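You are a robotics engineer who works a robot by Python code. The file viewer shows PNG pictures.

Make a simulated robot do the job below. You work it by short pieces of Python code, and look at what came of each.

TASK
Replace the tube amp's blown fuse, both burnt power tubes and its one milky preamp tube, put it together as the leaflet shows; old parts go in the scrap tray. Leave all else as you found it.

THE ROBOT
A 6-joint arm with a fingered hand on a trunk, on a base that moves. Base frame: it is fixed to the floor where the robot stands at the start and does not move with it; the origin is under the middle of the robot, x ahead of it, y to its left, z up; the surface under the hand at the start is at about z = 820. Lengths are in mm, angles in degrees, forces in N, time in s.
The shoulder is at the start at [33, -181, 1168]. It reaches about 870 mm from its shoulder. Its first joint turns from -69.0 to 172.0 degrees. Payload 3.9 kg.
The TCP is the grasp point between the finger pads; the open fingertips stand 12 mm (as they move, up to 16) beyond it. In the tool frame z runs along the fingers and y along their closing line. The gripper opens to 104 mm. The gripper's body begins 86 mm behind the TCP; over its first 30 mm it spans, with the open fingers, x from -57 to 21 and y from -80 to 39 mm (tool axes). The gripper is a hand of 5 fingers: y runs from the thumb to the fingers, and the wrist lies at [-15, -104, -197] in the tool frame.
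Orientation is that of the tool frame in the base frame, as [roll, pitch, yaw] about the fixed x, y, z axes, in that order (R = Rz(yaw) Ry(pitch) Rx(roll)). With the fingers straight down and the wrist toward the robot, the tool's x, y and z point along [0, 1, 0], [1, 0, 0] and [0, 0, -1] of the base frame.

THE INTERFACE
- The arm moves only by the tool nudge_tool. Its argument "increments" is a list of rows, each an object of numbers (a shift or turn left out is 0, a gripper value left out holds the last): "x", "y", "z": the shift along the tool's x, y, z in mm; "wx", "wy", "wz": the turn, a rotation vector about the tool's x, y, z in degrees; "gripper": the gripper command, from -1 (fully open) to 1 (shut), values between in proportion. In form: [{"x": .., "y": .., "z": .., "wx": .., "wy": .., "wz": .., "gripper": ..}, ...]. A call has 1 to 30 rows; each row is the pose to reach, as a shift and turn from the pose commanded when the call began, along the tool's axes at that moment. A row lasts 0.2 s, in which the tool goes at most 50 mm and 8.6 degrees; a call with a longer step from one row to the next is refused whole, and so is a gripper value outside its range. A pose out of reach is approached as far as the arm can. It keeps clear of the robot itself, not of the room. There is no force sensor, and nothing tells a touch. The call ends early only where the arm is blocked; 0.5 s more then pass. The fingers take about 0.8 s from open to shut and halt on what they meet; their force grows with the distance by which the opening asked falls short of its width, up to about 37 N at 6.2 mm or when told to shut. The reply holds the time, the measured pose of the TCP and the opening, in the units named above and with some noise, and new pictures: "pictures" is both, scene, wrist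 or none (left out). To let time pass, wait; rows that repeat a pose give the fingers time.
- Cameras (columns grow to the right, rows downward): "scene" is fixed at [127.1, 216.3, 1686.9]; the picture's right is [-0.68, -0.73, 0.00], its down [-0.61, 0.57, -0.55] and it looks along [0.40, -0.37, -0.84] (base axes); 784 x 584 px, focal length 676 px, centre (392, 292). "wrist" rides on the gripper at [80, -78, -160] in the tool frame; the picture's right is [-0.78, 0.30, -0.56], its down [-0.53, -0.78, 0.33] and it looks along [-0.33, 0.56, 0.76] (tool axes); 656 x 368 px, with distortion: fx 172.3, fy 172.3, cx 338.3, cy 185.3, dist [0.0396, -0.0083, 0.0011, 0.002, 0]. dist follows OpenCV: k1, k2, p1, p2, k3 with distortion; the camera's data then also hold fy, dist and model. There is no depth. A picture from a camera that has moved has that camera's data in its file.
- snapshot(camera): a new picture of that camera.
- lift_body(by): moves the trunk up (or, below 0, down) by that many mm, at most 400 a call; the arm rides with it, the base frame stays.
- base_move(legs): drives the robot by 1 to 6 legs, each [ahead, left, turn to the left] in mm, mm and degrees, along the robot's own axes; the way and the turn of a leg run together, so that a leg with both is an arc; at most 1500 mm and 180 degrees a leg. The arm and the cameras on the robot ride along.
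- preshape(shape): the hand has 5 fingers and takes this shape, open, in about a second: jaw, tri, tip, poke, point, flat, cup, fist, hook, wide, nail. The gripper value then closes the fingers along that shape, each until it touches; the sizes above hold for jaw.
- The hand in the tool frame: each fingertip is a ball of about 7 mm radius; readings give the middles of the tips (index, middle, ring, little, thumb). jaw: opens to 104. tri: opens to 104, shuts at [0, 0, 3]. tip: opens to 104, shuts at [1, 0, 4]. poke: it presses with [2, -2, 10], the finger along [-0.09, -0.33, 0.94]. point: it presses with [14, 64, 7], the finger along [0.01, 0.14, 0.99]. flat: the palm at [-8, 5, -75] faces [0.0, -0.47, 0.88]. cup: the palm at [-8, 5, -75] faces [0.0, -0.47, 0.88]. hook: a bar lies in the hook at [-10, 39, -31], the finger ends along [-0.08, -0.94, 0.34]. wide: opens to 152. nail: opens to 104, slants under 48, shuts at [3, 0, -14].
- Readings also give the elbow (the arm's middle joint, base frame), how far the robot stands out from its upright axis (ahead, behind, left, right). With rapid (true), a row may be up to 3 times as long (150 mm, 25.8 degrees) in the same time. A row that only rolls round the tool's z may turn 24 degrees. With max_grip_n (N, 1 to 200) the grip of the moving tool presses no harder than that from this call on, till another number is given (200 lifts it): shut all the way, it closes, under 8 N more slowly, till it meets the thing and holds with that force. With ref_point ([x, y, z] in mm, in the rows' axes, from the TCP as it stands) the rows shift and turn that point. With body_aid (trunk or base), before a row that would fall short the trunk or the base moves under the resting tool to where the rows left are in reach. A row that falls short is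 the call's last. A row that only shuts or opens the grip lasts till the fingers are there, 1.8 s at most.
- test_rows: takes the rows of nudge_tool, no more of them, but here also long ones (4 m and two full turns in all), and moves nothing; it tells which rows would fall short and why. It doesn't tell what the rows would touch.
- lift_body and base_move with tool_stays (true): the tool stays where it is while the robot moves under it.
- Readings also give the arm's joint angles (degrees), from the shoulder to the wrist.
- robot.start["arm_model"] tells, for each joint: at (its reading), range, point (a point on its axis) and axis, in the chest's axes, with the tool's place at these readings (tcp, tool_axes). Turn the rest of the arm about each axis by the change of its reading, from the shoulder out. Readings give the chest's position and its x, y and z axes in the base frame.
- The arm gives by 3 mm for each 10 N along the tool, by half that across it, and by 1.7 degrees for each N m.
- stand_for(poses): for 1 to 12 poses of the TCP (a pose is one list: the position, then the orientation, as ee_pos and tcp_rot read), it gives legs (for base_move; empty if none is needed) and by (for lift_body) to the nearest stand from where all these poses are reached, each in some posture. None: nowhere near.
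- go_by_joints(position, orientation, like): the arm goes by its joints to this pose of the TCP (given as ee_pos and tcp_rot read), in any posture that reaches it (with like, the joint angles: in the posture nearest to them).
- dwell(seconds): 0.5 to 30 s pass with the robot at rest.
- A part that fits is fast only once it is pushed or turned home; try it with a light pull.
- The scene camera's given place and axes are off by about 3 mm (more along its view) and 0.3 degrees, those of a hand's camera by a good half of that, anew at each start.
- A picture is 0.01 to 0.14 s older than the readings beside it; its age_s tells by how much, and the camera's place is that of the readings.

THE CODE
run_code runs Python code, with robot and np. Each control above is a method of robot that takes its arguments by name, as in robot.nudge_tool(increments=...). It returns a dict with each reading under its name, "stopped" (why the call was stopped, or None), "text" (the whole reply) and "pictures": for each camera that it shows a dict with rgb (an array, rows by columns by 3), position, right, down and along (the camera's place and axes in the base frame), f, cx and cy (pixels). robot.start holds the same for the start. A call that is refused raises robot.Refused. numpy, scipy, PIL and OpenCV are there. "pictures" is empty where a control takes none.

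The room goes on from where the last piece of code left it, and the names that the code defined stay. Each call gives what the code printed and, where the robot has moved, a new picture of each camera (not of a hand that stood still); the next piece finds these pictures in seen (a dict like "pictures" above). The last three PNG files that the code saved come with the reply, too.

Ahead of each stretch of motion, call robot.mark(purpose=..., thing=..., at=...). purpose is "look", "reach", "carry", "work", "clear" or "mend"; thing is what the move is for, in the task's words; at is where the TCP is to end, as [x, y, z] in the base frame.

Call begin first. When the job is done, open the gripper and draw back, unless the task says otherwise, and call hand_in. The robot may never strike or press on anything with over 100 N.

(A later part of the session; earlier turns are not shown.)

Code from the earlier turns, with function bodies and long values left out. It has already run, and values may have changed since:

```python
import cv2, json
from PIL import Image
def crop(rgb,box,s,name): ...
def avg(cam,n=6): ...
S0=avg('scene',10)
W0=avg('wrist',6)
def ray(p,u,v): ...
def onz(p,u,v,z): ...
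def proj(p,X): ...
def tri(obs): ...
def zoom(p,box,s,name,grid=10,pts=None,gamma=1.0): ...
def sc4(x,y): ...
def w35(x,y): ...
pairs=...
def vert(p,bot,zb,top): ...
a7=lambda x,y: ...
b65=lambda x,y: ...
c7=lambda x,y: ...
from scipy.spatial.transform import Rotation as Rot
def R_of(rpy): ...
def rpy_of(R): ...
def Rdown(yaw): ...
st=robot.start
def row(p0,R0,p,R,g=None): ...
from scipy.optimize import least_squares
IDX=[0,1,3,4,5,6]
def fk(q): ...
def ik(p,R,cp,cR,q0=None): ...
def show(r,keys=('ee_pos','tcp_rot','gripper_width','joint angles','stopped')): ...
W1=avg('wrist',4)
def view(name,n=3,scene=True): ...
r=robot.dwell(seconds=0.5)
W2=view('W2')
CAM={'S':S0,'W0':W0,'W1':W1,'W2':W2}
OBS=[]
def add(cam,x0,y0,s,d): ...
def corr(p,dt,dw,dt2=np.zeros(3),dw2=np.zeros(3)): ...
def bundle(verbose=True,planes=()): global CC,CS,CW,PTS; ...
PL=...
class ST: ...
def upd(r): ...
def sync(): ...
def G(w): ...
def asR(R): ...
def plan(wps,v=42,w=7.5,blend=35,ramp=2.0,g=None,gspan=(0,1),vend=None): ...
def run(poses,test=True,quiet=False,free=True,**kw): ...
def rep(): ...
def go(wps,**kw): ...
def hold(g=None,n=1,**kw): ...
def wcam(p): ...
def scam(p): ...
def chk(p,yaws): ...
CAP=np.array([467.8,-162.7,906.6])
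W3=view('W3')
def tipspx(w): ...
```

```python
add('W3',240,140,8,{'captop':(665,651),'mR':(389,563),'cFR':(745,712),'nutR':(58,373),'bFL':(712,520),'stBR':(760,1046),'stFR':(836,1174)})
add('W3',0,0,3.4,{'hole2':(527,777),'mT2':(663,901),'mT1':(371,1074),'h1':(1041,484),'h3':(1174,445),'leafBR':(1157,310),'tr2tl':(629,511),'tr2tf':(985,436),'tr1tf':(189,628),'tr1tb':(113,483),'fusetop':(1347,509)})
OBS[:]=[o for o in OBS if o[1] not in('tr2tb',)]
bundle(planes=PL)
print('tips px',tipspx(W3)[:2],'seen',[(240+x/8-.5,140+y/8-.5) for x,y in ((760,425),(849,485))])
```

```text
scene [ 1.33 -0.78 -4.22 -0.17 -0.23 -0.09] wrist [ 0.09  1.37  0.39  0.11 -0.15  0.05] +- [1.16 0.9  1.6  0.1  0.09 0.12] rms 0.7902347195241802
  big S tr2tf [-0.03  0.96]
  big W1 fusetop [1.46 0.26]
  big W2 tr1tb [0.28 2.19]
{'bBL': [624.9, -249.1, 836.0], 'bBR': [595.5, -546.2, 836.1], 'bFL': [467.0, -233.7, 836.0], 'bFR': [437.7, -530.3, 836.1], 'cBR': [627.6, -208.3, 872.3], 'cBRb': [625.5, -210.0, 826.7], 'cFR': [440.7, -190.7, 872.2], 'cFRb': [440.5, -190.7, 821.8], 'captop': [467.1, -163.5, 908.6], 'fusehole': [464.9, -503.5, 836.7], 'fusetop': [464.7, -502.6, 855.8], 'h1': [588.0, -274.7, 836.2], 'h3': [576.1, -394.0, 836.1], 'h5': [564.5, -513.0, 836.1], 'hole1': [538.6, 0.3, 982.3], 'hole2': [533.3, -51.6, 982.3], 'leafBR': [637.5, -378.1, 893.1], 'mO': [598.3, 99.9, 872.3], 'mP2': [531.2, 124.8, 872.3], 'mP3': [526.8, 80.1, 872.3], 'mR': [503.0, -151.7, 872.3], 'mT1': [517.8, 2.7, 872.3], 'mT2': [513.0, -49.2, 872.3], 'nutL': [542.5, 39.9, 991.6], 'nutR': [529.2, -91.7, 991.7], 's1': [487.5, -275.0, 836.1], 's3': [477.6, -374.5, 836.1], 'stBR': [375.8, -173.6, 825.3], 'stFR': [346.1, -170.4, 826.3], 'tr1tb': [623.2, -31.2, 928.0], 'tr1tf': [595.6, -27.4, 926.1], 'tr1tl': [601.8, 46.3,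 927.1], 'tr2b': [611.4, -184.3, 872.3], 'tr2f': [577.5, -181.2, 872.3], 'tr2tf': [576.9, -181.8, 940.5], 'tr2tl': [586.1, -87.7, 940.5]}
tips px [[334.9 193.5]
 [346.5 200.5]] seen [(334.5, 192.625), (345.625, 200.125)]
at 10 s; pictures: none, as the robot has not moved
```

```python
CAP=PTS['captop'].copy()
sync()
def tcp_for(C,yaw,off=(-.3,.8)):
    return np.array(C,float)-asR(yaw)@np.array([off[0],off[1],0])
go([(tcp_for([CAP[0],CAP[1],903],25),25)],v=20)
hold(g=1,max_grip_n=22)
print(ST.r['fingertips'])
Wa=avg('wrist',2);pa=ST.p.copy()
robot.mark(purpose='work',thing='fuse cap',at=list(ST.p+[0,0,4]))
go([(ST.cp_+[0,0,4],)],v=3,ramp=1)
print(ST.r['fingertips'])
Wb=avg('wrist',2)
def side(ims,name):
    W=sum(i.width for i in ims);H=max(i.height for i in ims);o=Image.new('RGB',(W,H));x=0
    for i in ims:o.paste(i,(x,0));x+=i.width
    o.save(name)
side([zoom(w,(290,175,370,265),9,None,10,gamma=.6) for w in (Wa,Wb)],'a.png')
```

```text
pos [ 467.  -161.3  903.6] rot [-179.9, -0.1, 25.1] w 40.7 | err [-0.04  1.37  0.6 ] [ 0.13 -0.05  0.1 ] | q [  9.   6.   0.  97. -29. -92.  67.] chest z 1337.4
pos [ 466.2 -161.1  905.3] rot [179.8, 0.3, 25.0] w 11.2 | err [-0.84  1.57  2.3 ] [-0.31  0.19  0.  ] | q [  9.   6.   0.  97. -30. -92.  67.] chest z 1337.4
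[[10.0, 12.4, 5.3], [-9.0, 13.9, 4.0], [-25.4, -6.7, -61.0], [-35.9, -6.8, -67.0], [-0.3, -13.9, 2.8]]
pos [ 466.8 -161.1  904.3] rot [-180.0, 0.5, 25.0] w 10.9 | err [-0.24  1.57 -2.7 ] [-0.21  0.45 -0.  ] | q [  9.   5.   0.  97. -30. -93.  67.] chest z 1337.6
[[10.0, 12.4, 5.3], [-9.4, 14.6, 3.0], [-24.5, -4.3, -64.7], [-37.0, -5.2, -70.5], [-0.3, -13.9, 2.8]]
at 14 s; pictures: scene, wrist, a.png
```

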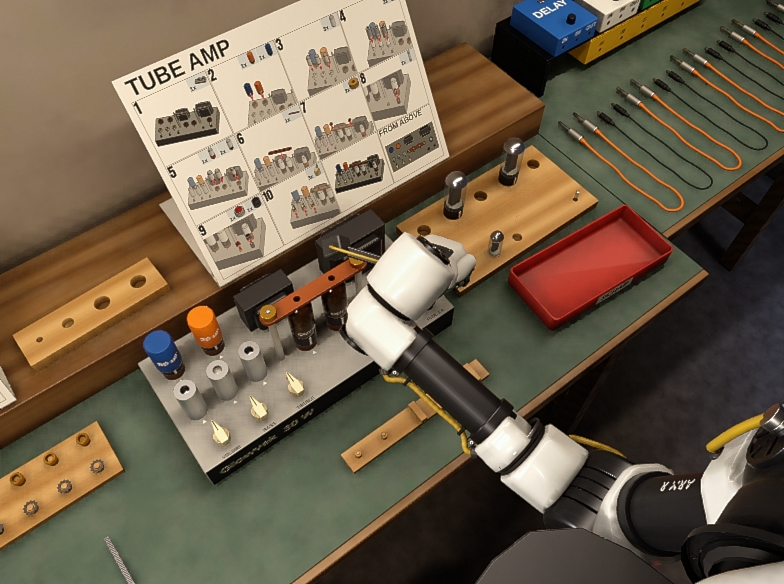

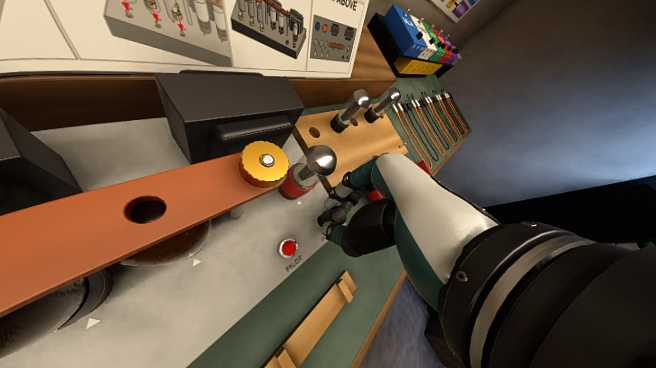

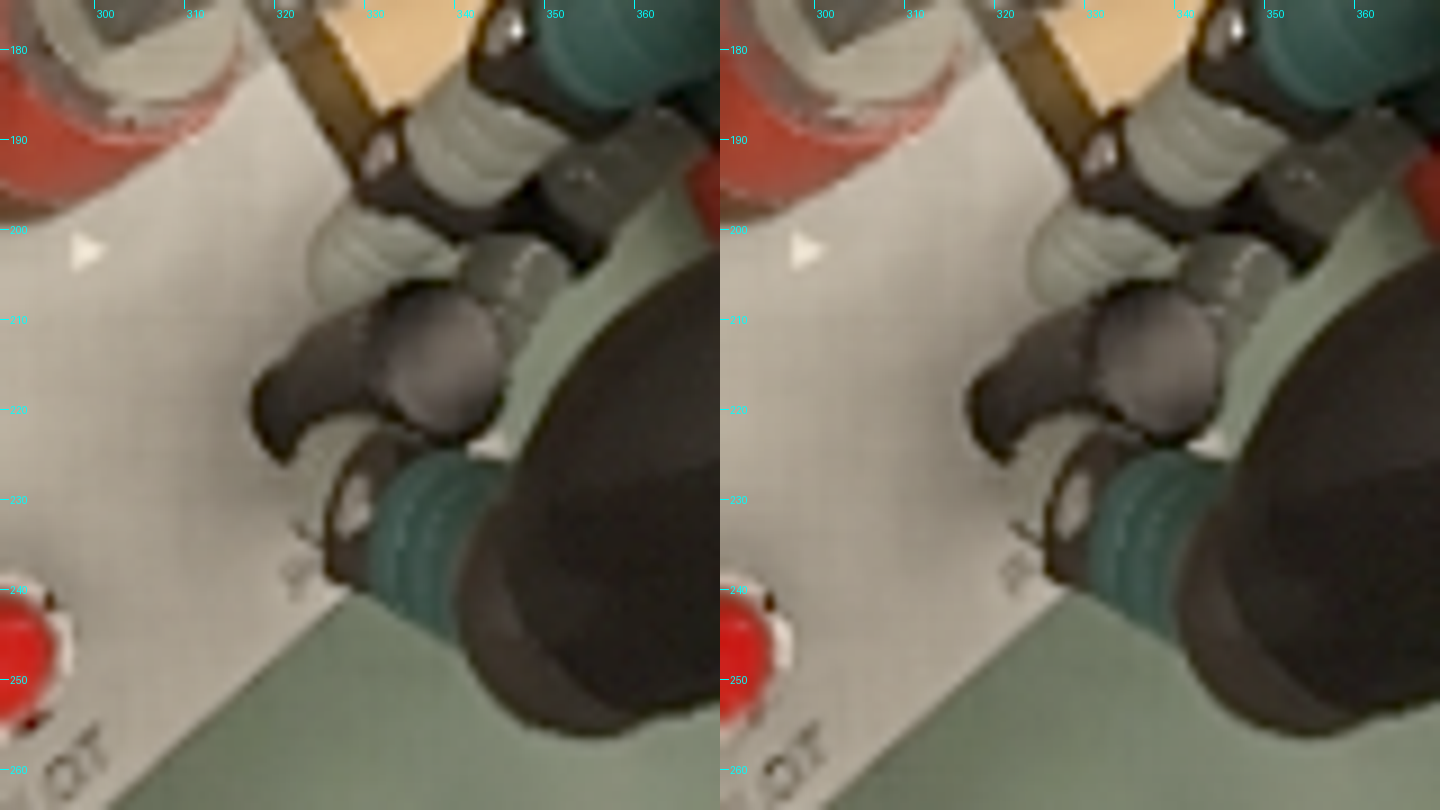

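```python
def meas(n=4):
    ps=[];Rs=[]
    for i in range(n):
        r=robot.dwell(seconds=0.5);upd(r);ps.append(ST.p);Rs.append(ST.R)
    return np.array(ps),Rs
ps,Rs=meas(3)
with np.printoptions(precision=2):
    print(ps,[rpy_of(R) for R in Rs])
    for i in range(3):
        w=robot.snapshot(camera='wrist')['pictures']['wrist'];print(w['position'],w['age_s'],ST.R.T@(w['position']-ST.p))
print(ST.r['text'])
Wc=avg('wrist',6)
zoom(Wc,(200,120,380,280),8,'a.png',10,gamma=.55)
```

```text
[[ 466.8 -161.   904.4]
 [ 466.8 -161.   904.4]
 [ 466.8 -161.   904.4]] [array([180. ,   0.5,  25. ]), array([180. ,   0.5,  25. ]), array([180. ,   0.5,  25. ])]
[ 507.9  -55.7 1064.9] 0.026 [  80.35  -78.06 -161.21]
[ 507.9  -55.7 1064.9] 0.026 [  80.35  -78.06 -161.21]
[ 507.9  -55.7 1064.9] 0.026 [  80.35  -78.06 -161.21]
clock: 15.7
ee_pos: [466.8, -161.0, 904.4]
tcp_rot: [-180.0, 0.5, 25.0]
gripper_width: 10.9
shape: tri
fingertips: [[10.0, 12.4, 5.3], [-9.4, 14.6, 3.0], [-25.4, -4.7, -65.0], [-37.2, -5.1, -70.8], [-0.3, -13.9, 2.8]]
joint angles: [8.9, 5.3, 0.0, 96.8, -30.1, -92.7, 66.7]
elbow: [116.4, -53.5, 1017.5]
trunk travel left (down, up): [-441.0, 16.0]
robot x, y, heading: [-2.9, 142.5, 7.1]
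stands out: [463.0, 289.0, 285.0, 417.0]
chest position: [-28.5, 134.6, 1337.7]
chest axes: [[0.9923, 0.124, -0.0025], [-0.124, 0.9923, 0.0036], [0.0029, -0.0032, 1.0]]
at 16 s; pictures: scene, wrist, a.png
```

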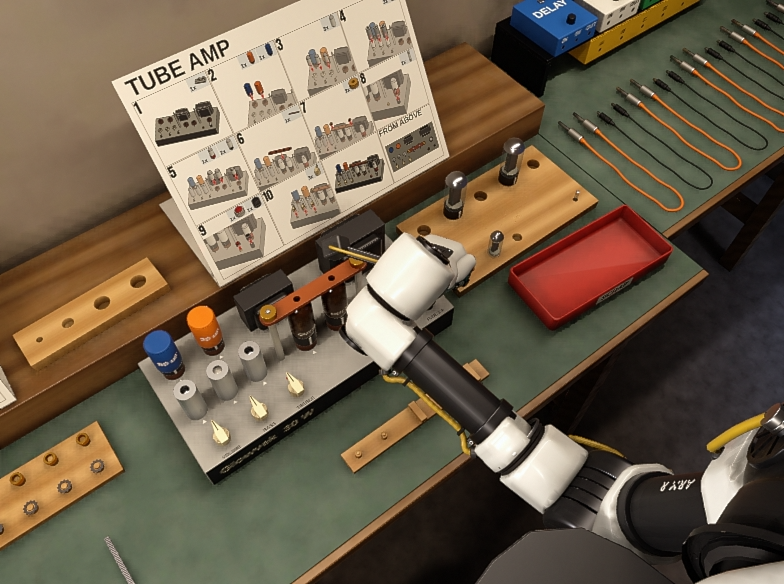

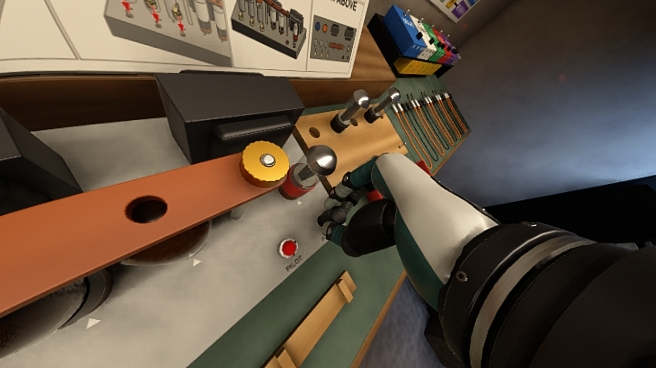

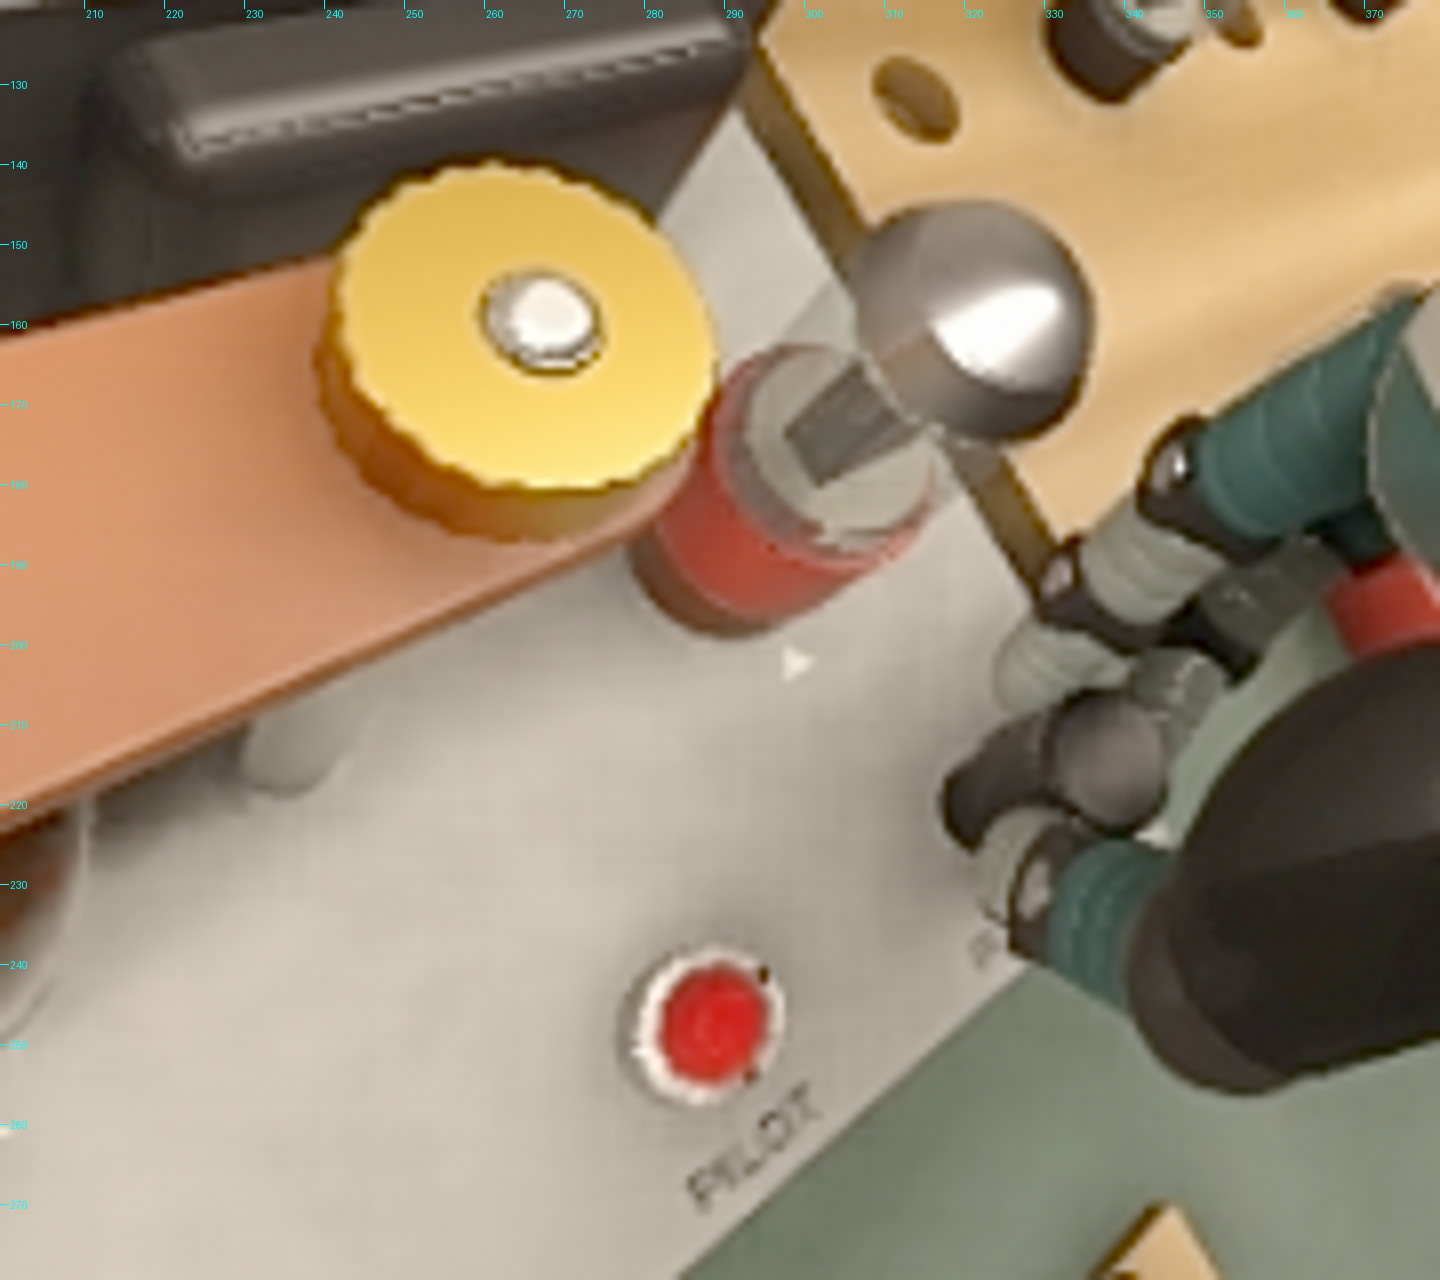

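```python
def camtcp(w=None):
    w=w or robot.snapshot(camera='wrist')['pictures']['wrist']
    Rc=np.array([w['right'],w['down'],w['along']]).T
    R=Rc@RCT.T;u,_,vt=np.linalg.svd(R);R=u@vt
    return np.array(w['position'])-R@np.array([80,-78.2,-160.1]),R
RCT=np.mean([Rr.T@np.array([w['right'],w['down'],w['along']]).T for w,Rr in ((W0,R_of(st['tcp_rot'])),(W1,R_of([180,0,90.1])),(W2,R_of([180,-.1,97.1])),(W3,R_of([-179.9,-.2,25.1])),(Wc,ST.R))],0)
for w in (W3,Wa,Wb,Wc):
    p,R=camtcp(w);print(p,np.round(rpy_of(R),2).tolist())
def twist(deg,off=(0,0),dz=0,step=8,g=None,**kw):
    c=ST.cp_+ST.cR_@np.array([off[0],off[1],0]);n=max(2,int(np.ceil(abs(deg)/step))+1);out=[]
    for k in range(1,n+1):
        f=k/n; f=np.interp(f,[0,1/n,1-1/n,1],[0,.5/(n-1),1-.5/(n-1),1]) if n>2 else f
        Q=Rot.from_euler('z',deg*f,degrees=True).as_matrix()
        out.append((c+Q@(ST.cp_-c)+[0,0,dz*f],Q@ST.cR_,g))
    return run(out,**kw)
robot.mark(purpose='work',thing='fuse cap',at=list(ST.p))
twist(28,off=(-.5,2.0),dz=-.5)
print(ST.r['fingertips'])
Wd=avg('wrist',4);p,R=camtcp(Wd);print(p,np.round(rpy_of(R),2).tolist())
side([zoom(w,(290,175,370,265),9,None,10,gamma=.5) for w in (Wc,Wd)],'a.png')
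```

```text
[ 467.6 -163.8  937.9] [-179.79, -0.22, 25.14]
[ 468.1 -161.9  904.9] [179.85, 0.25, 25.0]
[ 467.4 -161.3  905.6] [179.96, 0.45, 25.01]
[ 467.3 -161.2  905.6] [179.91, 0.48, 25.0]
pos [ 465.9 -159.5  904.7] rot [179.9, 0.4, 52.8] w 10.9 | err [-0.24  3.59 -1.8 ] [-0.38  0.16 -0.2 ] | q [  2.  12.   0. 106. -15. -82.  45.] chest z 1337.7
[[10.1, 10.7, 3.8], [-10.4, 16.4, 3.5], [-25.4, -4.7, -65.0], [-37.2, -5.1, -70.8], [-1.7, -13.0, 2.1]]
[ 466.2 -159.5  906.4] [179.92, 0.43, 52.93]
at 17 s; pictures: scene, wrist, a.png
```

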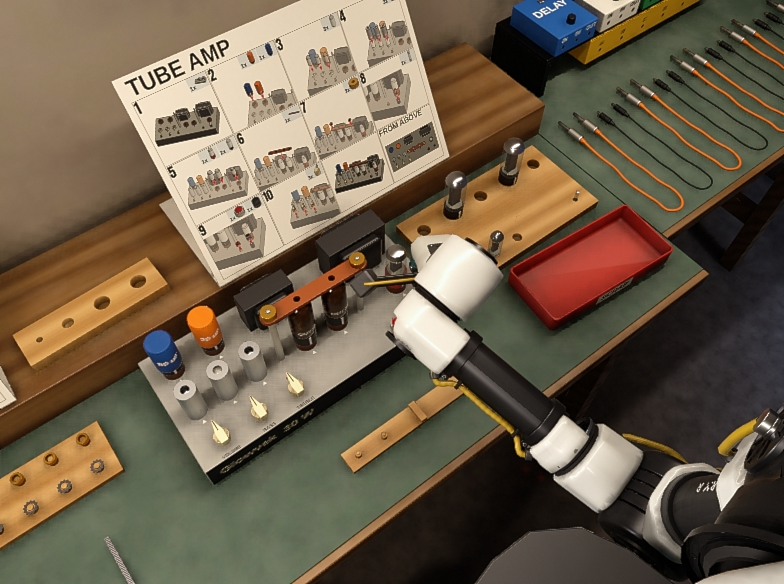

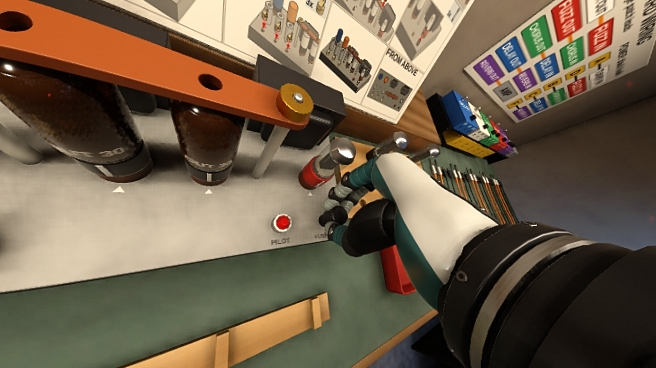

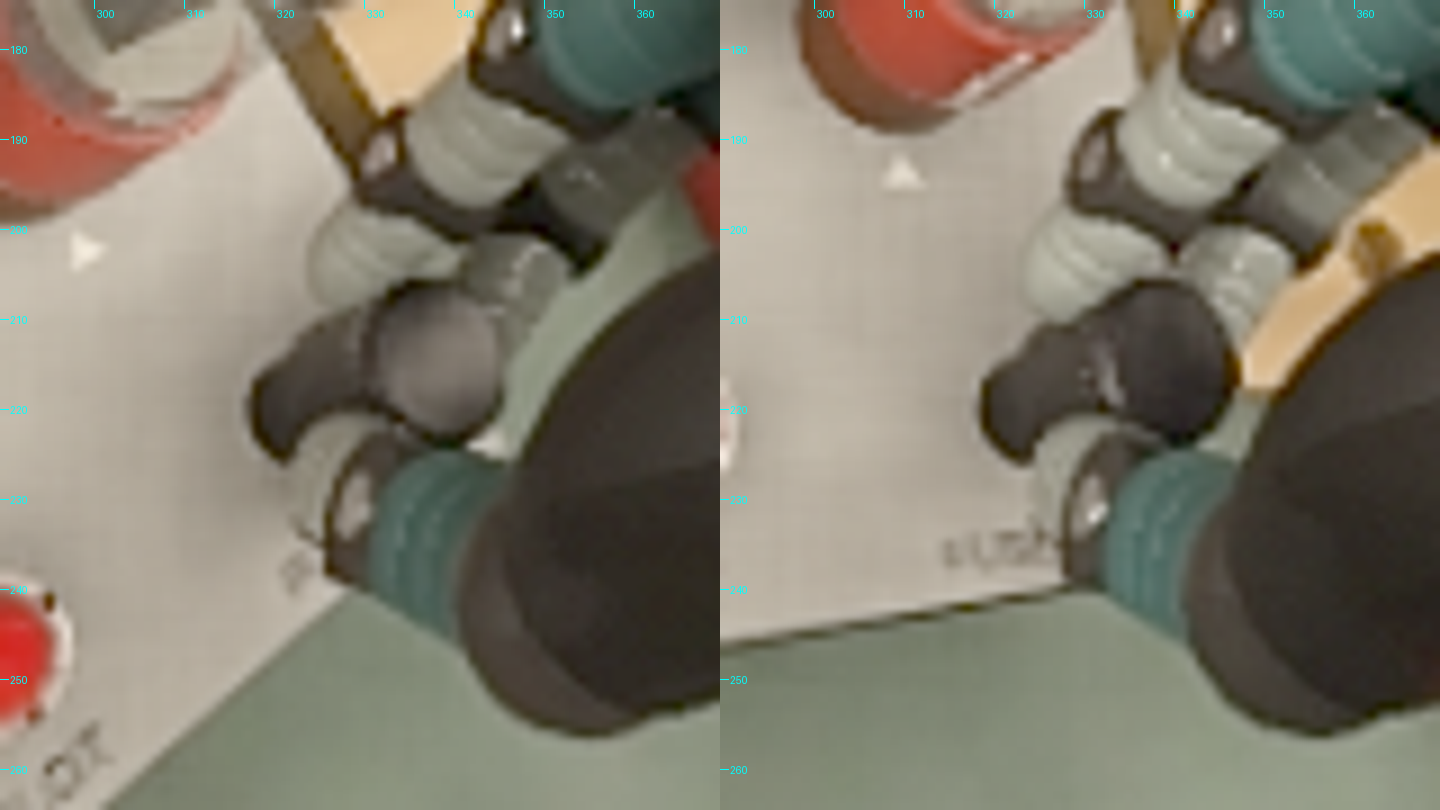

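```python
go([(ST.cp_+[0,-1.8,4.5],)],v=3,ramp=1)
print(ST.r['fingertips'])
We=avg('wrist',4);p,R=camtcp(We);print(p,np.round(rpy_of(R),2).tolist())
side([zoom(w,(290,175,370,265),9,None,10,gamma=.5) for w in (Wd,We)],'a.png')
```

```text
pos [ 467.4 -159.2  906.6] rot [-179.6, 0.2, 53.1] w 9.9 | err [ 1.26  5.69 -4.4 ] [0.08 0.44 0.1 ] | q [  1.  12.   0. 107. -14. -82.  45.] chest z 1338.7
[[8.6, 11.9, 5.5], [-10.3, 15.3, 3.7], [-25.4, -4.7, -65.0], [-37.2, -5.1, -70.8], [-1.4, -12.9, 2.5]]
[ 466.5 -158.5  906.5] [-179.64, 0.16, 53.1]
at 18 s; pictures: scene, wrist, a.png
```

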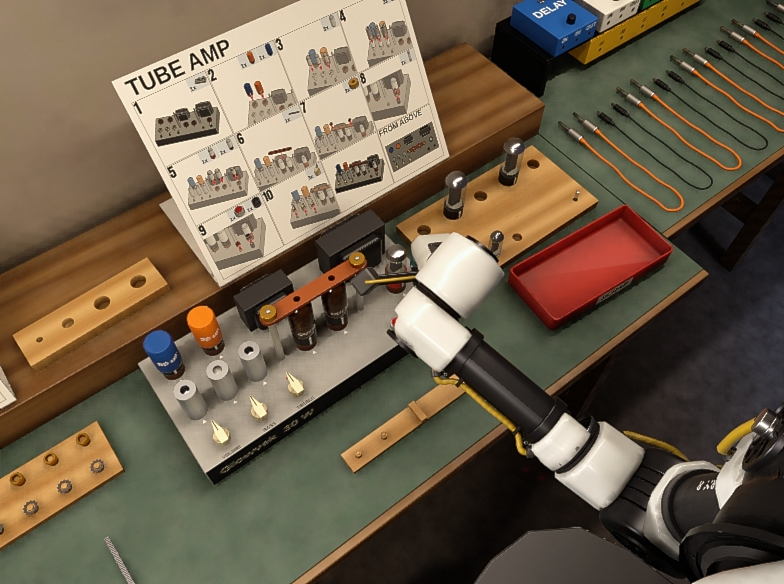

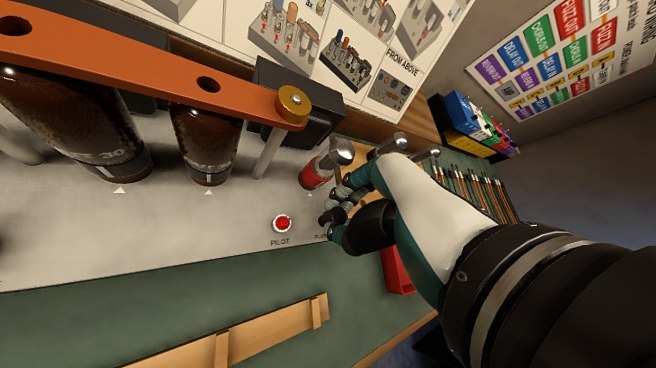

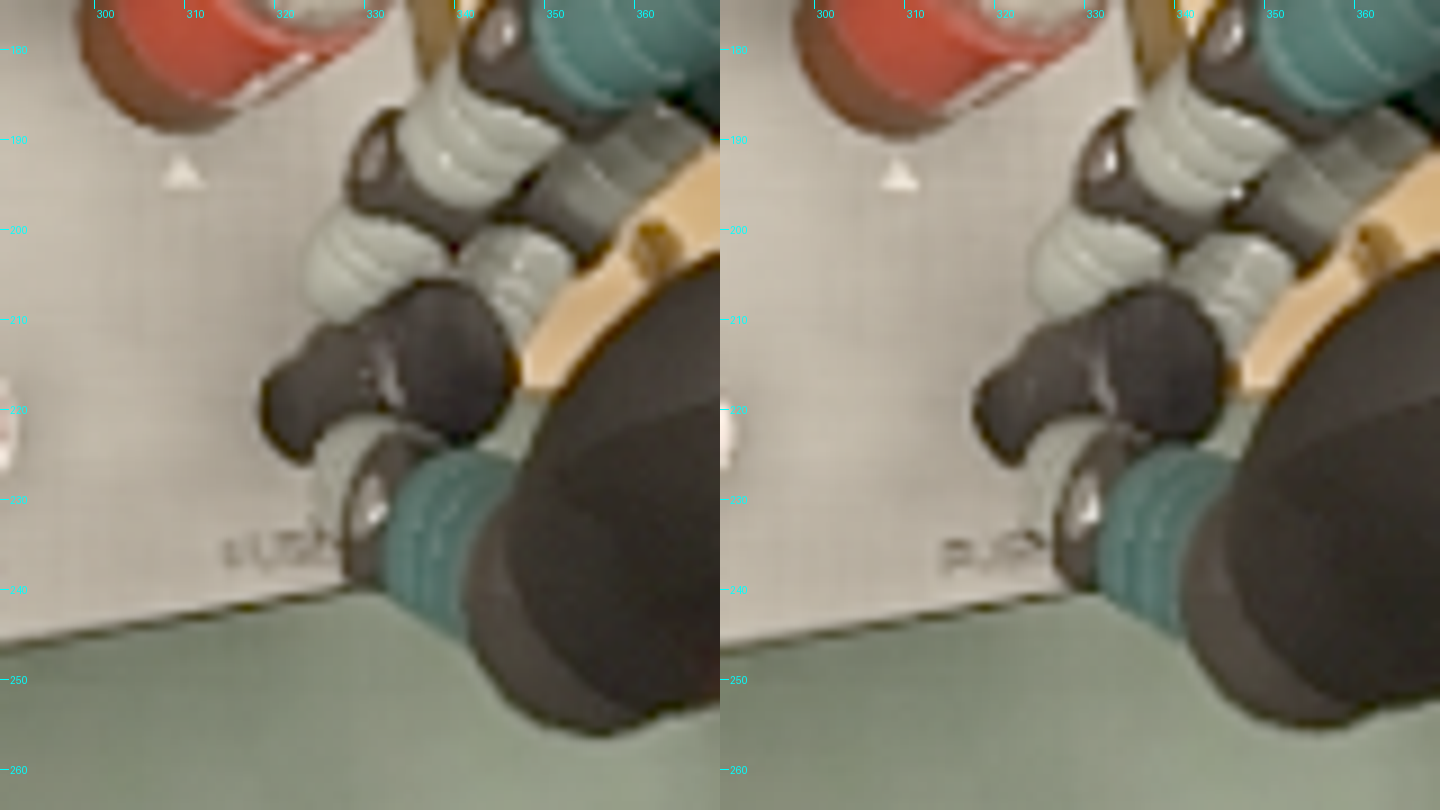

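```python
Sx=avg('scene',4)
def shift(a,b,box):
    x0,y0,x1,y1=box
    A=cv2.cvtColor(a['rgb'],cv2.COLOR_RGB2GRAY).astype(np.float32);B=cv2.cvtColor(b['rgb'],cv2.COLOR_RGB2GRAY).astype(np.float32)
    M=np.array([[1,0,x0],[0,1,y0]],np.float32)
    cc,M=cv2.findTransformECC(A[y0:y1,x0:x1],B,M,cv2.MOTION_TRANSLATION,(3,50,1e-5),None,3)
    return np.round([M[0,2]-x0,M[1,2]-y0],2).tolist()
print('amp shift px',shift(S0,Sx,(170,370,310,470)),shift(S0,Sx,(250,270,345,355)))
zoom(We,(0,0,400,368),3.7,'a.png',20,pts=proj(wcam(We),list(PTS.values())))
zoom(Wc,(0,0,400,368),3.7,'b.png',20,pts=proj(wcam(Wc),list(PTS.values())))
```

```text
amp shift px [-0.019999999552965164, 0.0] [-0.019999999552965164, 0.0]
at 18 s; pictures: a.png, b.png
```

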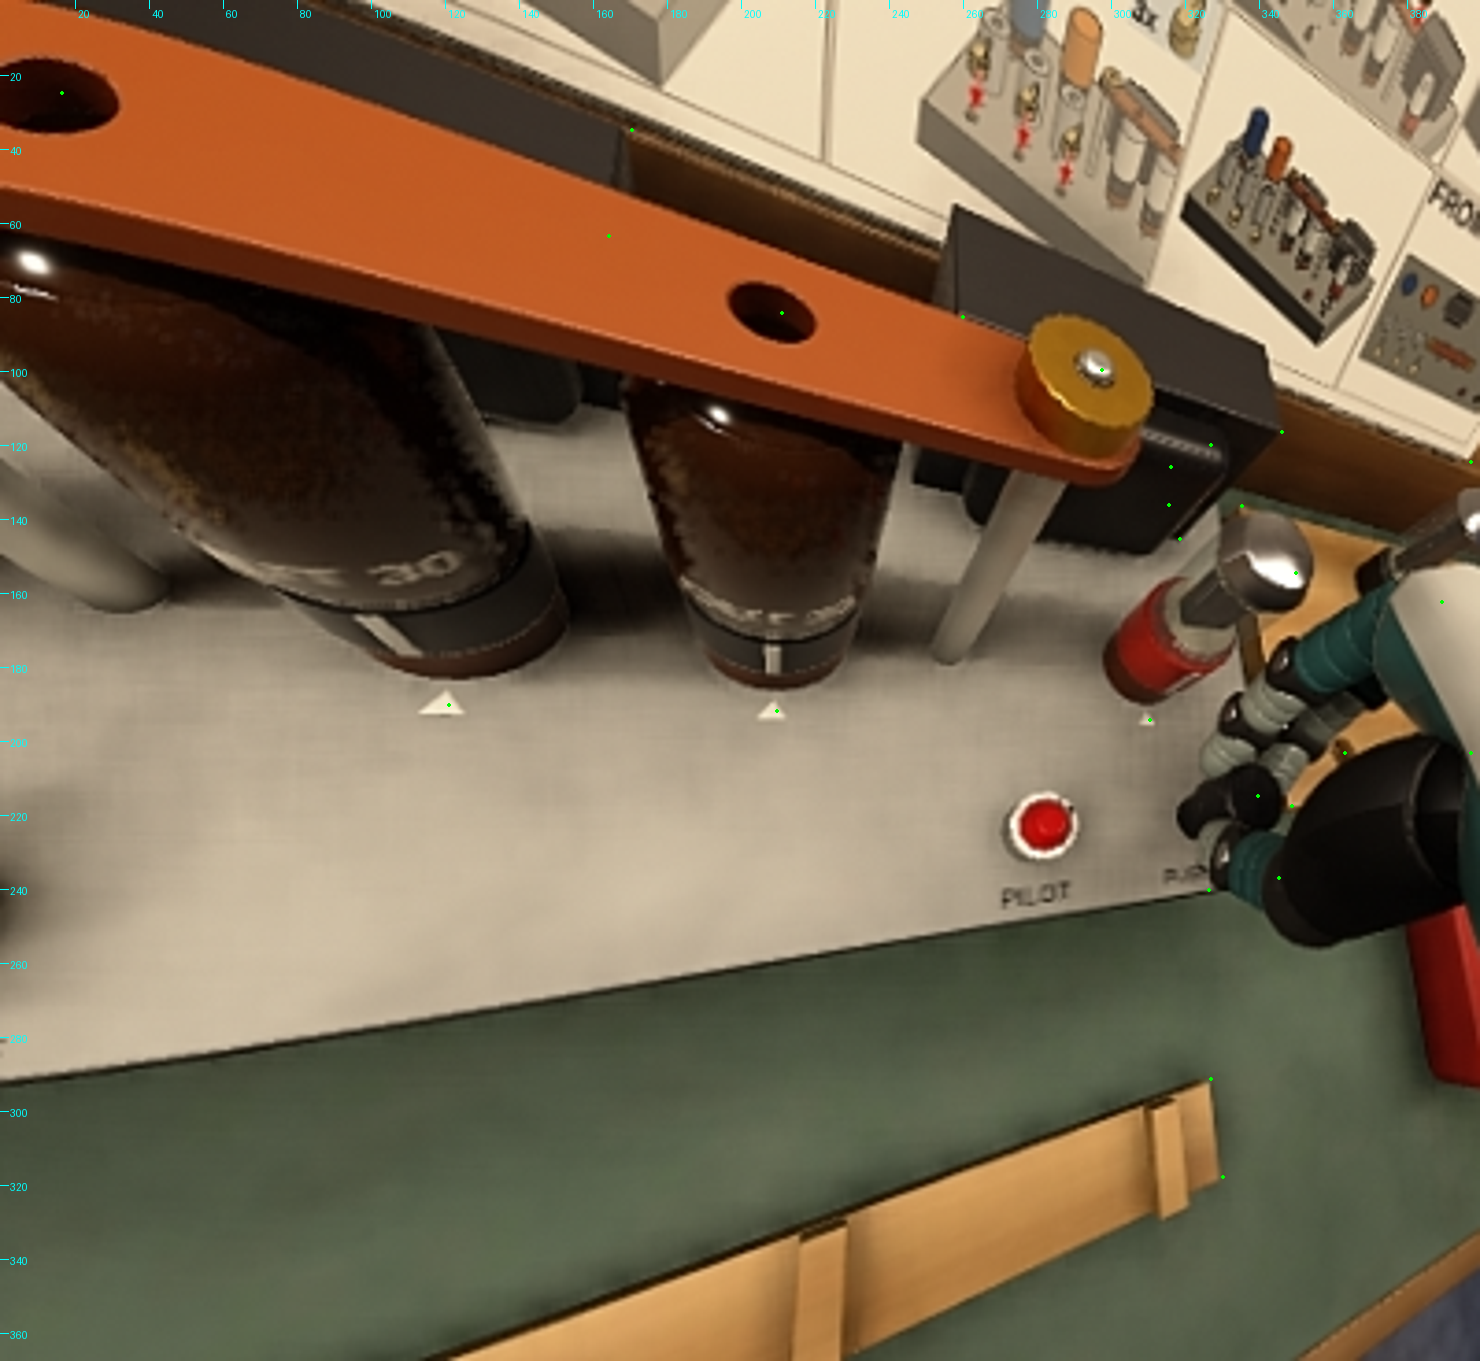

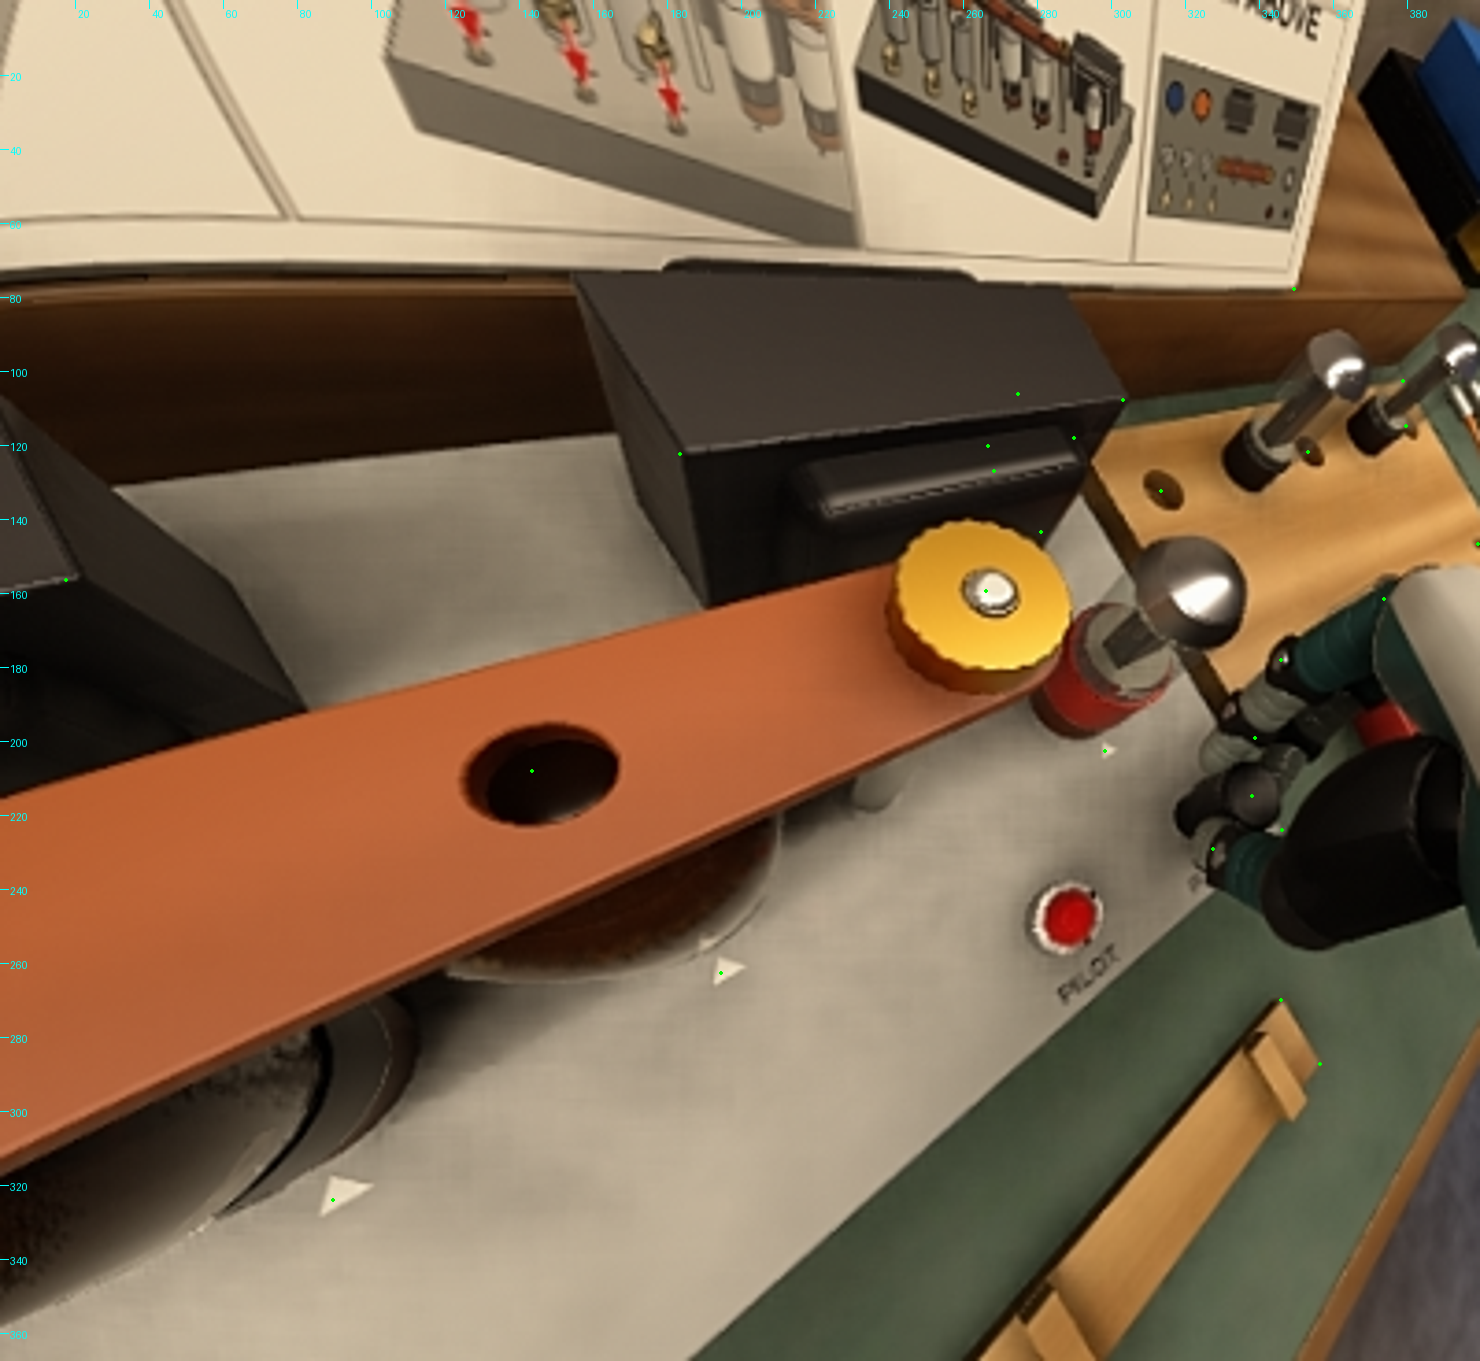

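```python
go([(ST.cp_+[0,.8,-7],)],v=5,ramp=1,quiet=True)
hold(g=G(24),quiet=True)
twist(-63,off=(-.3,1.5),step=14,rapid=False)
Wf=avg('wrist',4);p,R=camtcp(Wf);print(p,np.round(rpy_of(R),2).tolist(),ST.r['fingertips'])
def toolpx(X):
    w=dict(position=np.array([80,-78.2,-160.1]),right=RCT[:,0],down=RCT[:,1],along=RCT[:,2],f=W0['f'],fy=W0['fy'],cx=W0['cx'],cy=W0['cy'],dist=W0['dist'])
    return proj(wcam(w),X)
def toolcam():
    return wcam(dict(position=np.array([80,-78.2,-160.1]),right=RCT[:,0],down=RCT[:,1],along=RCT[:,2],f=W0['f'],fy=W0['fy'],cx=W0['cx'],cy=W0['cy'],dist=W0['dist']))
def circ(c,r,n=24):
    a=np.linspace(0,2*np.pi,n,endpoint=False);return np.array(c,float)+np.stack([r*np.cos(a),r*np.sin(a),0*a],1)
zoom(Wf,(290,175,380,265),12,'a.png',10,gamma=.5,pts=toolpx(circ([-.3,1.5,-4.5],9.5)))
```

```text
pos [ 467.3 -162.6  906.3] rot [179.8, -0.2, -9.8] w 25.6 | err [-0.41  1.21  2.3 ] [-0.23 -0.16  0.2 ] | q [  19.    3.    0.   82.  -35. -109.   96.] chest z 1337.2
[ 466.3 -161.8  906.5] [179.71, -0.13, -9.96] [[8.6, 19.1, 4.9], [-9.0, 19.9, 3.8], [-25.0, -7.7, -55.2], [-36.0, -9.1, -62.1], [0.4, -20.4, 3.3]]
at 23 s; pictures: scene, wrist, a.png
```

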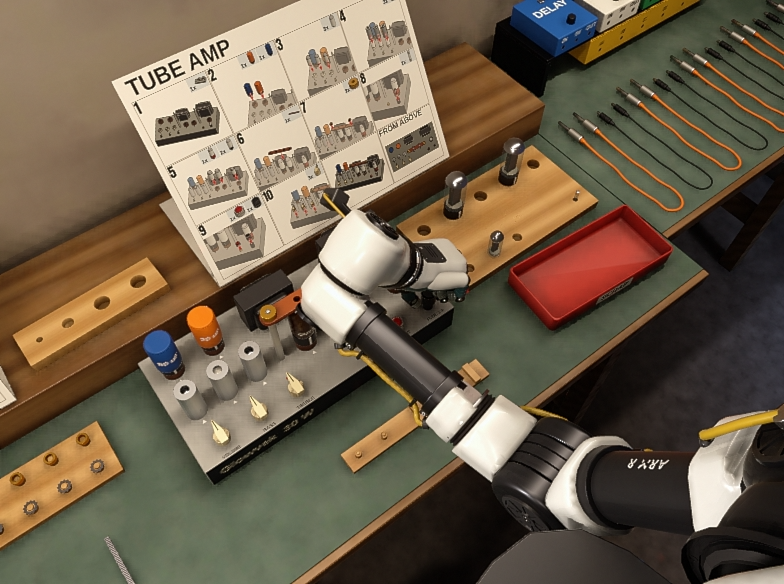

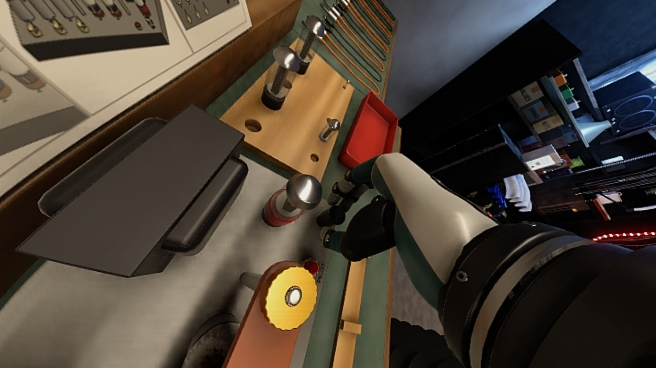

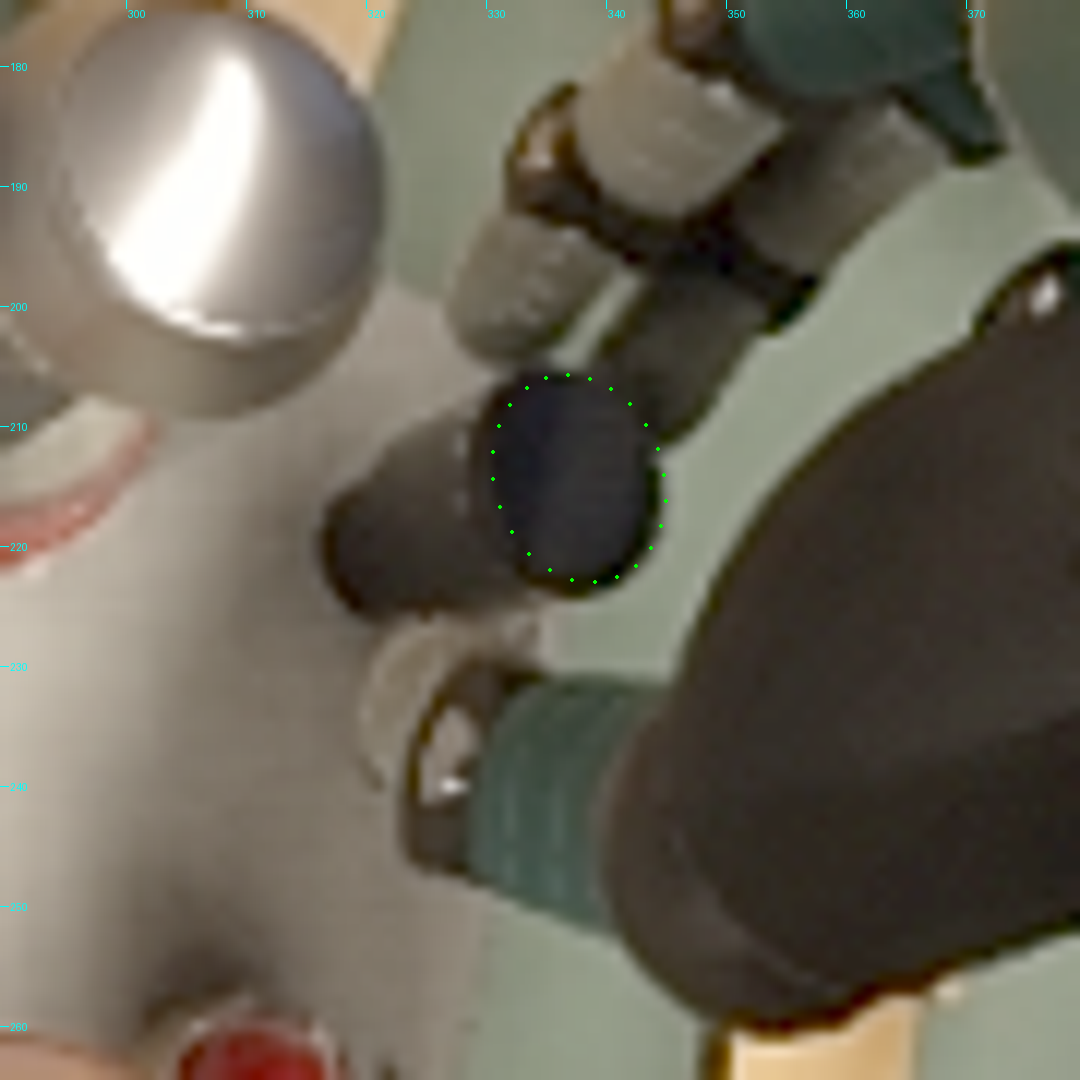

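```python
ST.cp_=np.array([466.8,-162.2,906.4])
go([(ST.cp_+[0,0,-2],)],v=3,ramp=1,quiet=True)
hold(g=1,max_grip_n=22)
print(ST.r['fingertips']);Wg=avg('wrist',3)
twist(62,off=(-.3,1.5),dz=1,step=10)
print(ST.r['fingertips']);Wh=avg('wrist',3)
go([(ST.cp_+[0,0,4],)],v=3,ramp=1)
print(ST.r['fingertips']);Wi=avg('wrist',3)
for w in (Wg,Wh,Wi): print(camtcp(w)[0])
side([zoom(w,(305,190,360,245),9,None,10,gamma=.5) for w in (Wg,Wh,Wi)],'a.png')
```

```text
pos [ 467.5 -160.9  903.2] rot [179.6, -0.2, -10.1] w 14.6 | err [ 0.7  1.3 -1.2] [-0.43 -0.13 -0.1 ] | q [  19.    3.    0.   82.  -35. -108.   97.] chest z 1337.2
[[8.8, 13.7, 3.7], [-10.5, 13.3, 3.8], [-24.8, -7.4, -60.1], [-35.0, -8.6, -67.1], [0.5, -14.5, 1.8]]
pos [ 465.8 -161.3  903.3] rot [179.7, 0.5, 52.1] w 14.2 | err [ 0.55  1.17 -2.1 ] [-0.58  0.07  0.1 ] | q [  1.  12.   0. 106. -15. -81.  46.] chest z 1338.6
[[9.3, 14.6, 3.9], [-10.5, 13.3, 3.8], [-24.7, -4.9, -65.2], [-36.6, -6.3, -71.3], [0.7, -12.9, 2.0]]
pos [ 465.5 -162.4  904.8] rot [179.9, 0.5, 52.0] w 13.3 | err [ 0.25  0.07 -4.6 ] [-0.46  0.23  0.  ] | q [  1.  12.   0. 106. -15. -82.  46.] chest z 1338.4
[[9.1, 13.6, 4.3], [-10.2, 13.7, 4.3], [-24.2, -3.5, -65.8], [-36.6, -6.3, -71.3], [0.7, -12.9, 2.0]]
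[ 467.2 -161.2  903.5]
[ 465.4 -162.7  905.1]
[ 466.3 -161.4  905. ]
at 28 s; pictures: scene, wrist, a.png
```

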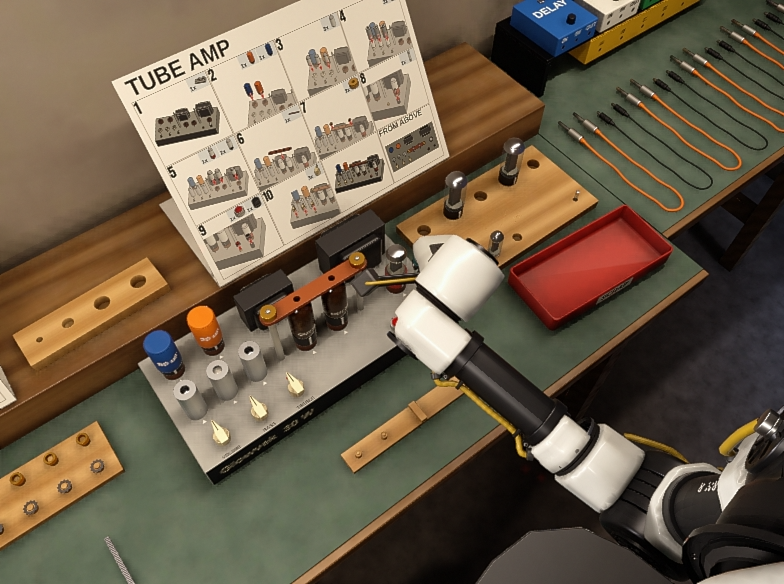

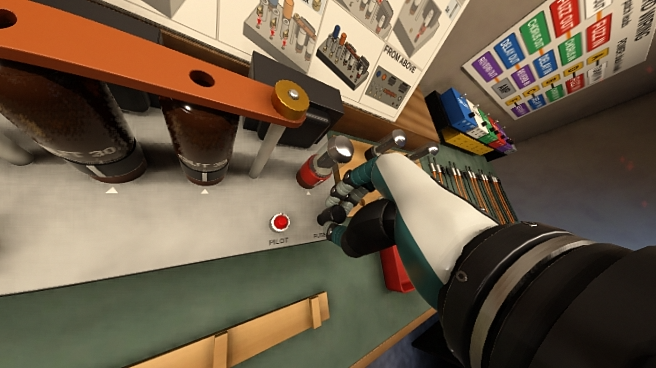

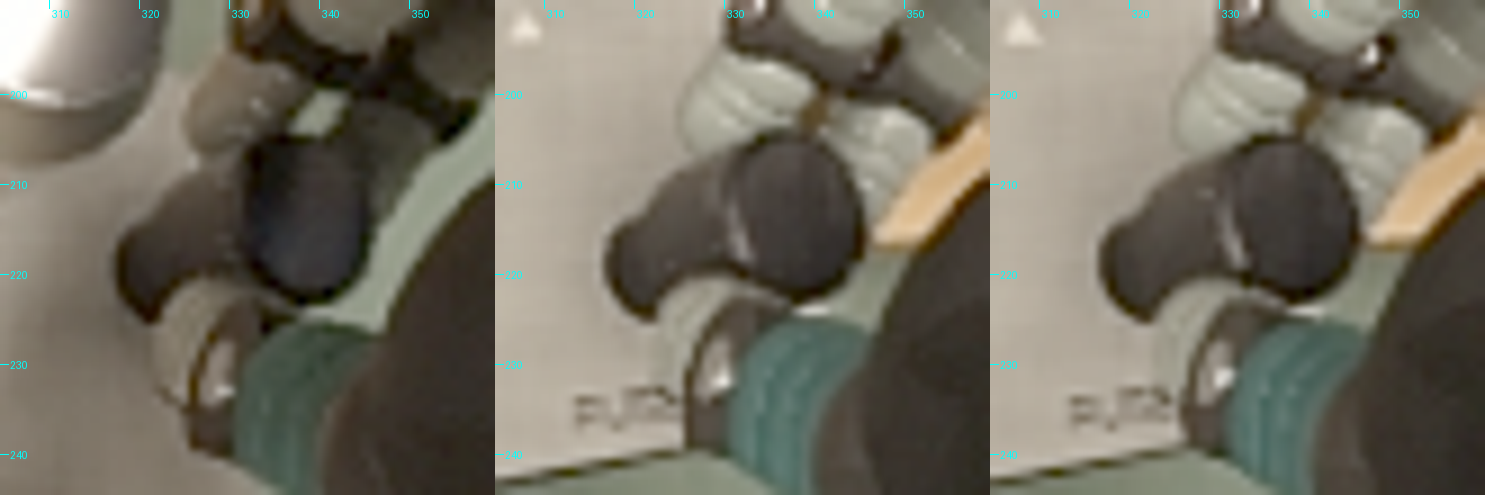

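```python
from scipy.ndimage import map_coordinates, gaussian_filter
def gray(w): return w['rgb'].astype(float).mean(2)
def edgepts(w,c,angs,r0,r1,sign=1):
    g=gray(w)**.7;out=[]
    for a in angs:
        d=np.array([np.cos(np.radians(a)),np.sin(np.radians(a))]);r=np.arange(r0,r1,.05)
        P=np.array(c)[None]+r[:,None]*d;v=map_coordinates(g,[P[:,1],P[:,0]],order=3)
        dv=sign*np.gradient(gaussian_filter(v,5));out.append(P[np.argmax(dv)])
    return np.array(out)
for n,w in (('Wa',Wa),('Wb',Wb),('Wc',Wc),('Wd',Wd),('We',We),('Wf',Wf),('Wg',Wg),('Wh',Wh),('Wi',Wi)):
    L=edgepts(w,(323,218.5),range(150,211,5),3,9);Rr=edgepts(w,(338,214),range(10,41,3),4,11)
    ax=np.array([np.cos(np.radians(-15)),np.sin(np.radians(-15))])
    print(n,round(L[:,0].min(),2),round(Rr[:,0].max(),2),round(Rr[:,0].max()-L[:,0].min(),2))
print(toolpx([[0,1.5,-5],[0,1.5,-6]]).tolist())
side([zoom(w,(310,198,352,232),11,None,10,gamma=.35) for w in (Wa,Wd,Wh)],'a.png')
```

```text
Wa 317.3 346.46 29.16
Wb 316.65 345.88 29.23
Wc 316.75 345.93 29.18
Wd 318.24 347.5 29.26
We 317.49 347.45 29.96
Wf 315.96 344.68 28.72
Wg 317.2 346.42 29.22
Wh 316.52 346.37 29.85
Wi 316.52 346.18 29.66
[[337.97722015245273, 214.01037635639872], [338.4852925822737, 213.81923316024802]]
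at 28 s; pictures: a.png
```

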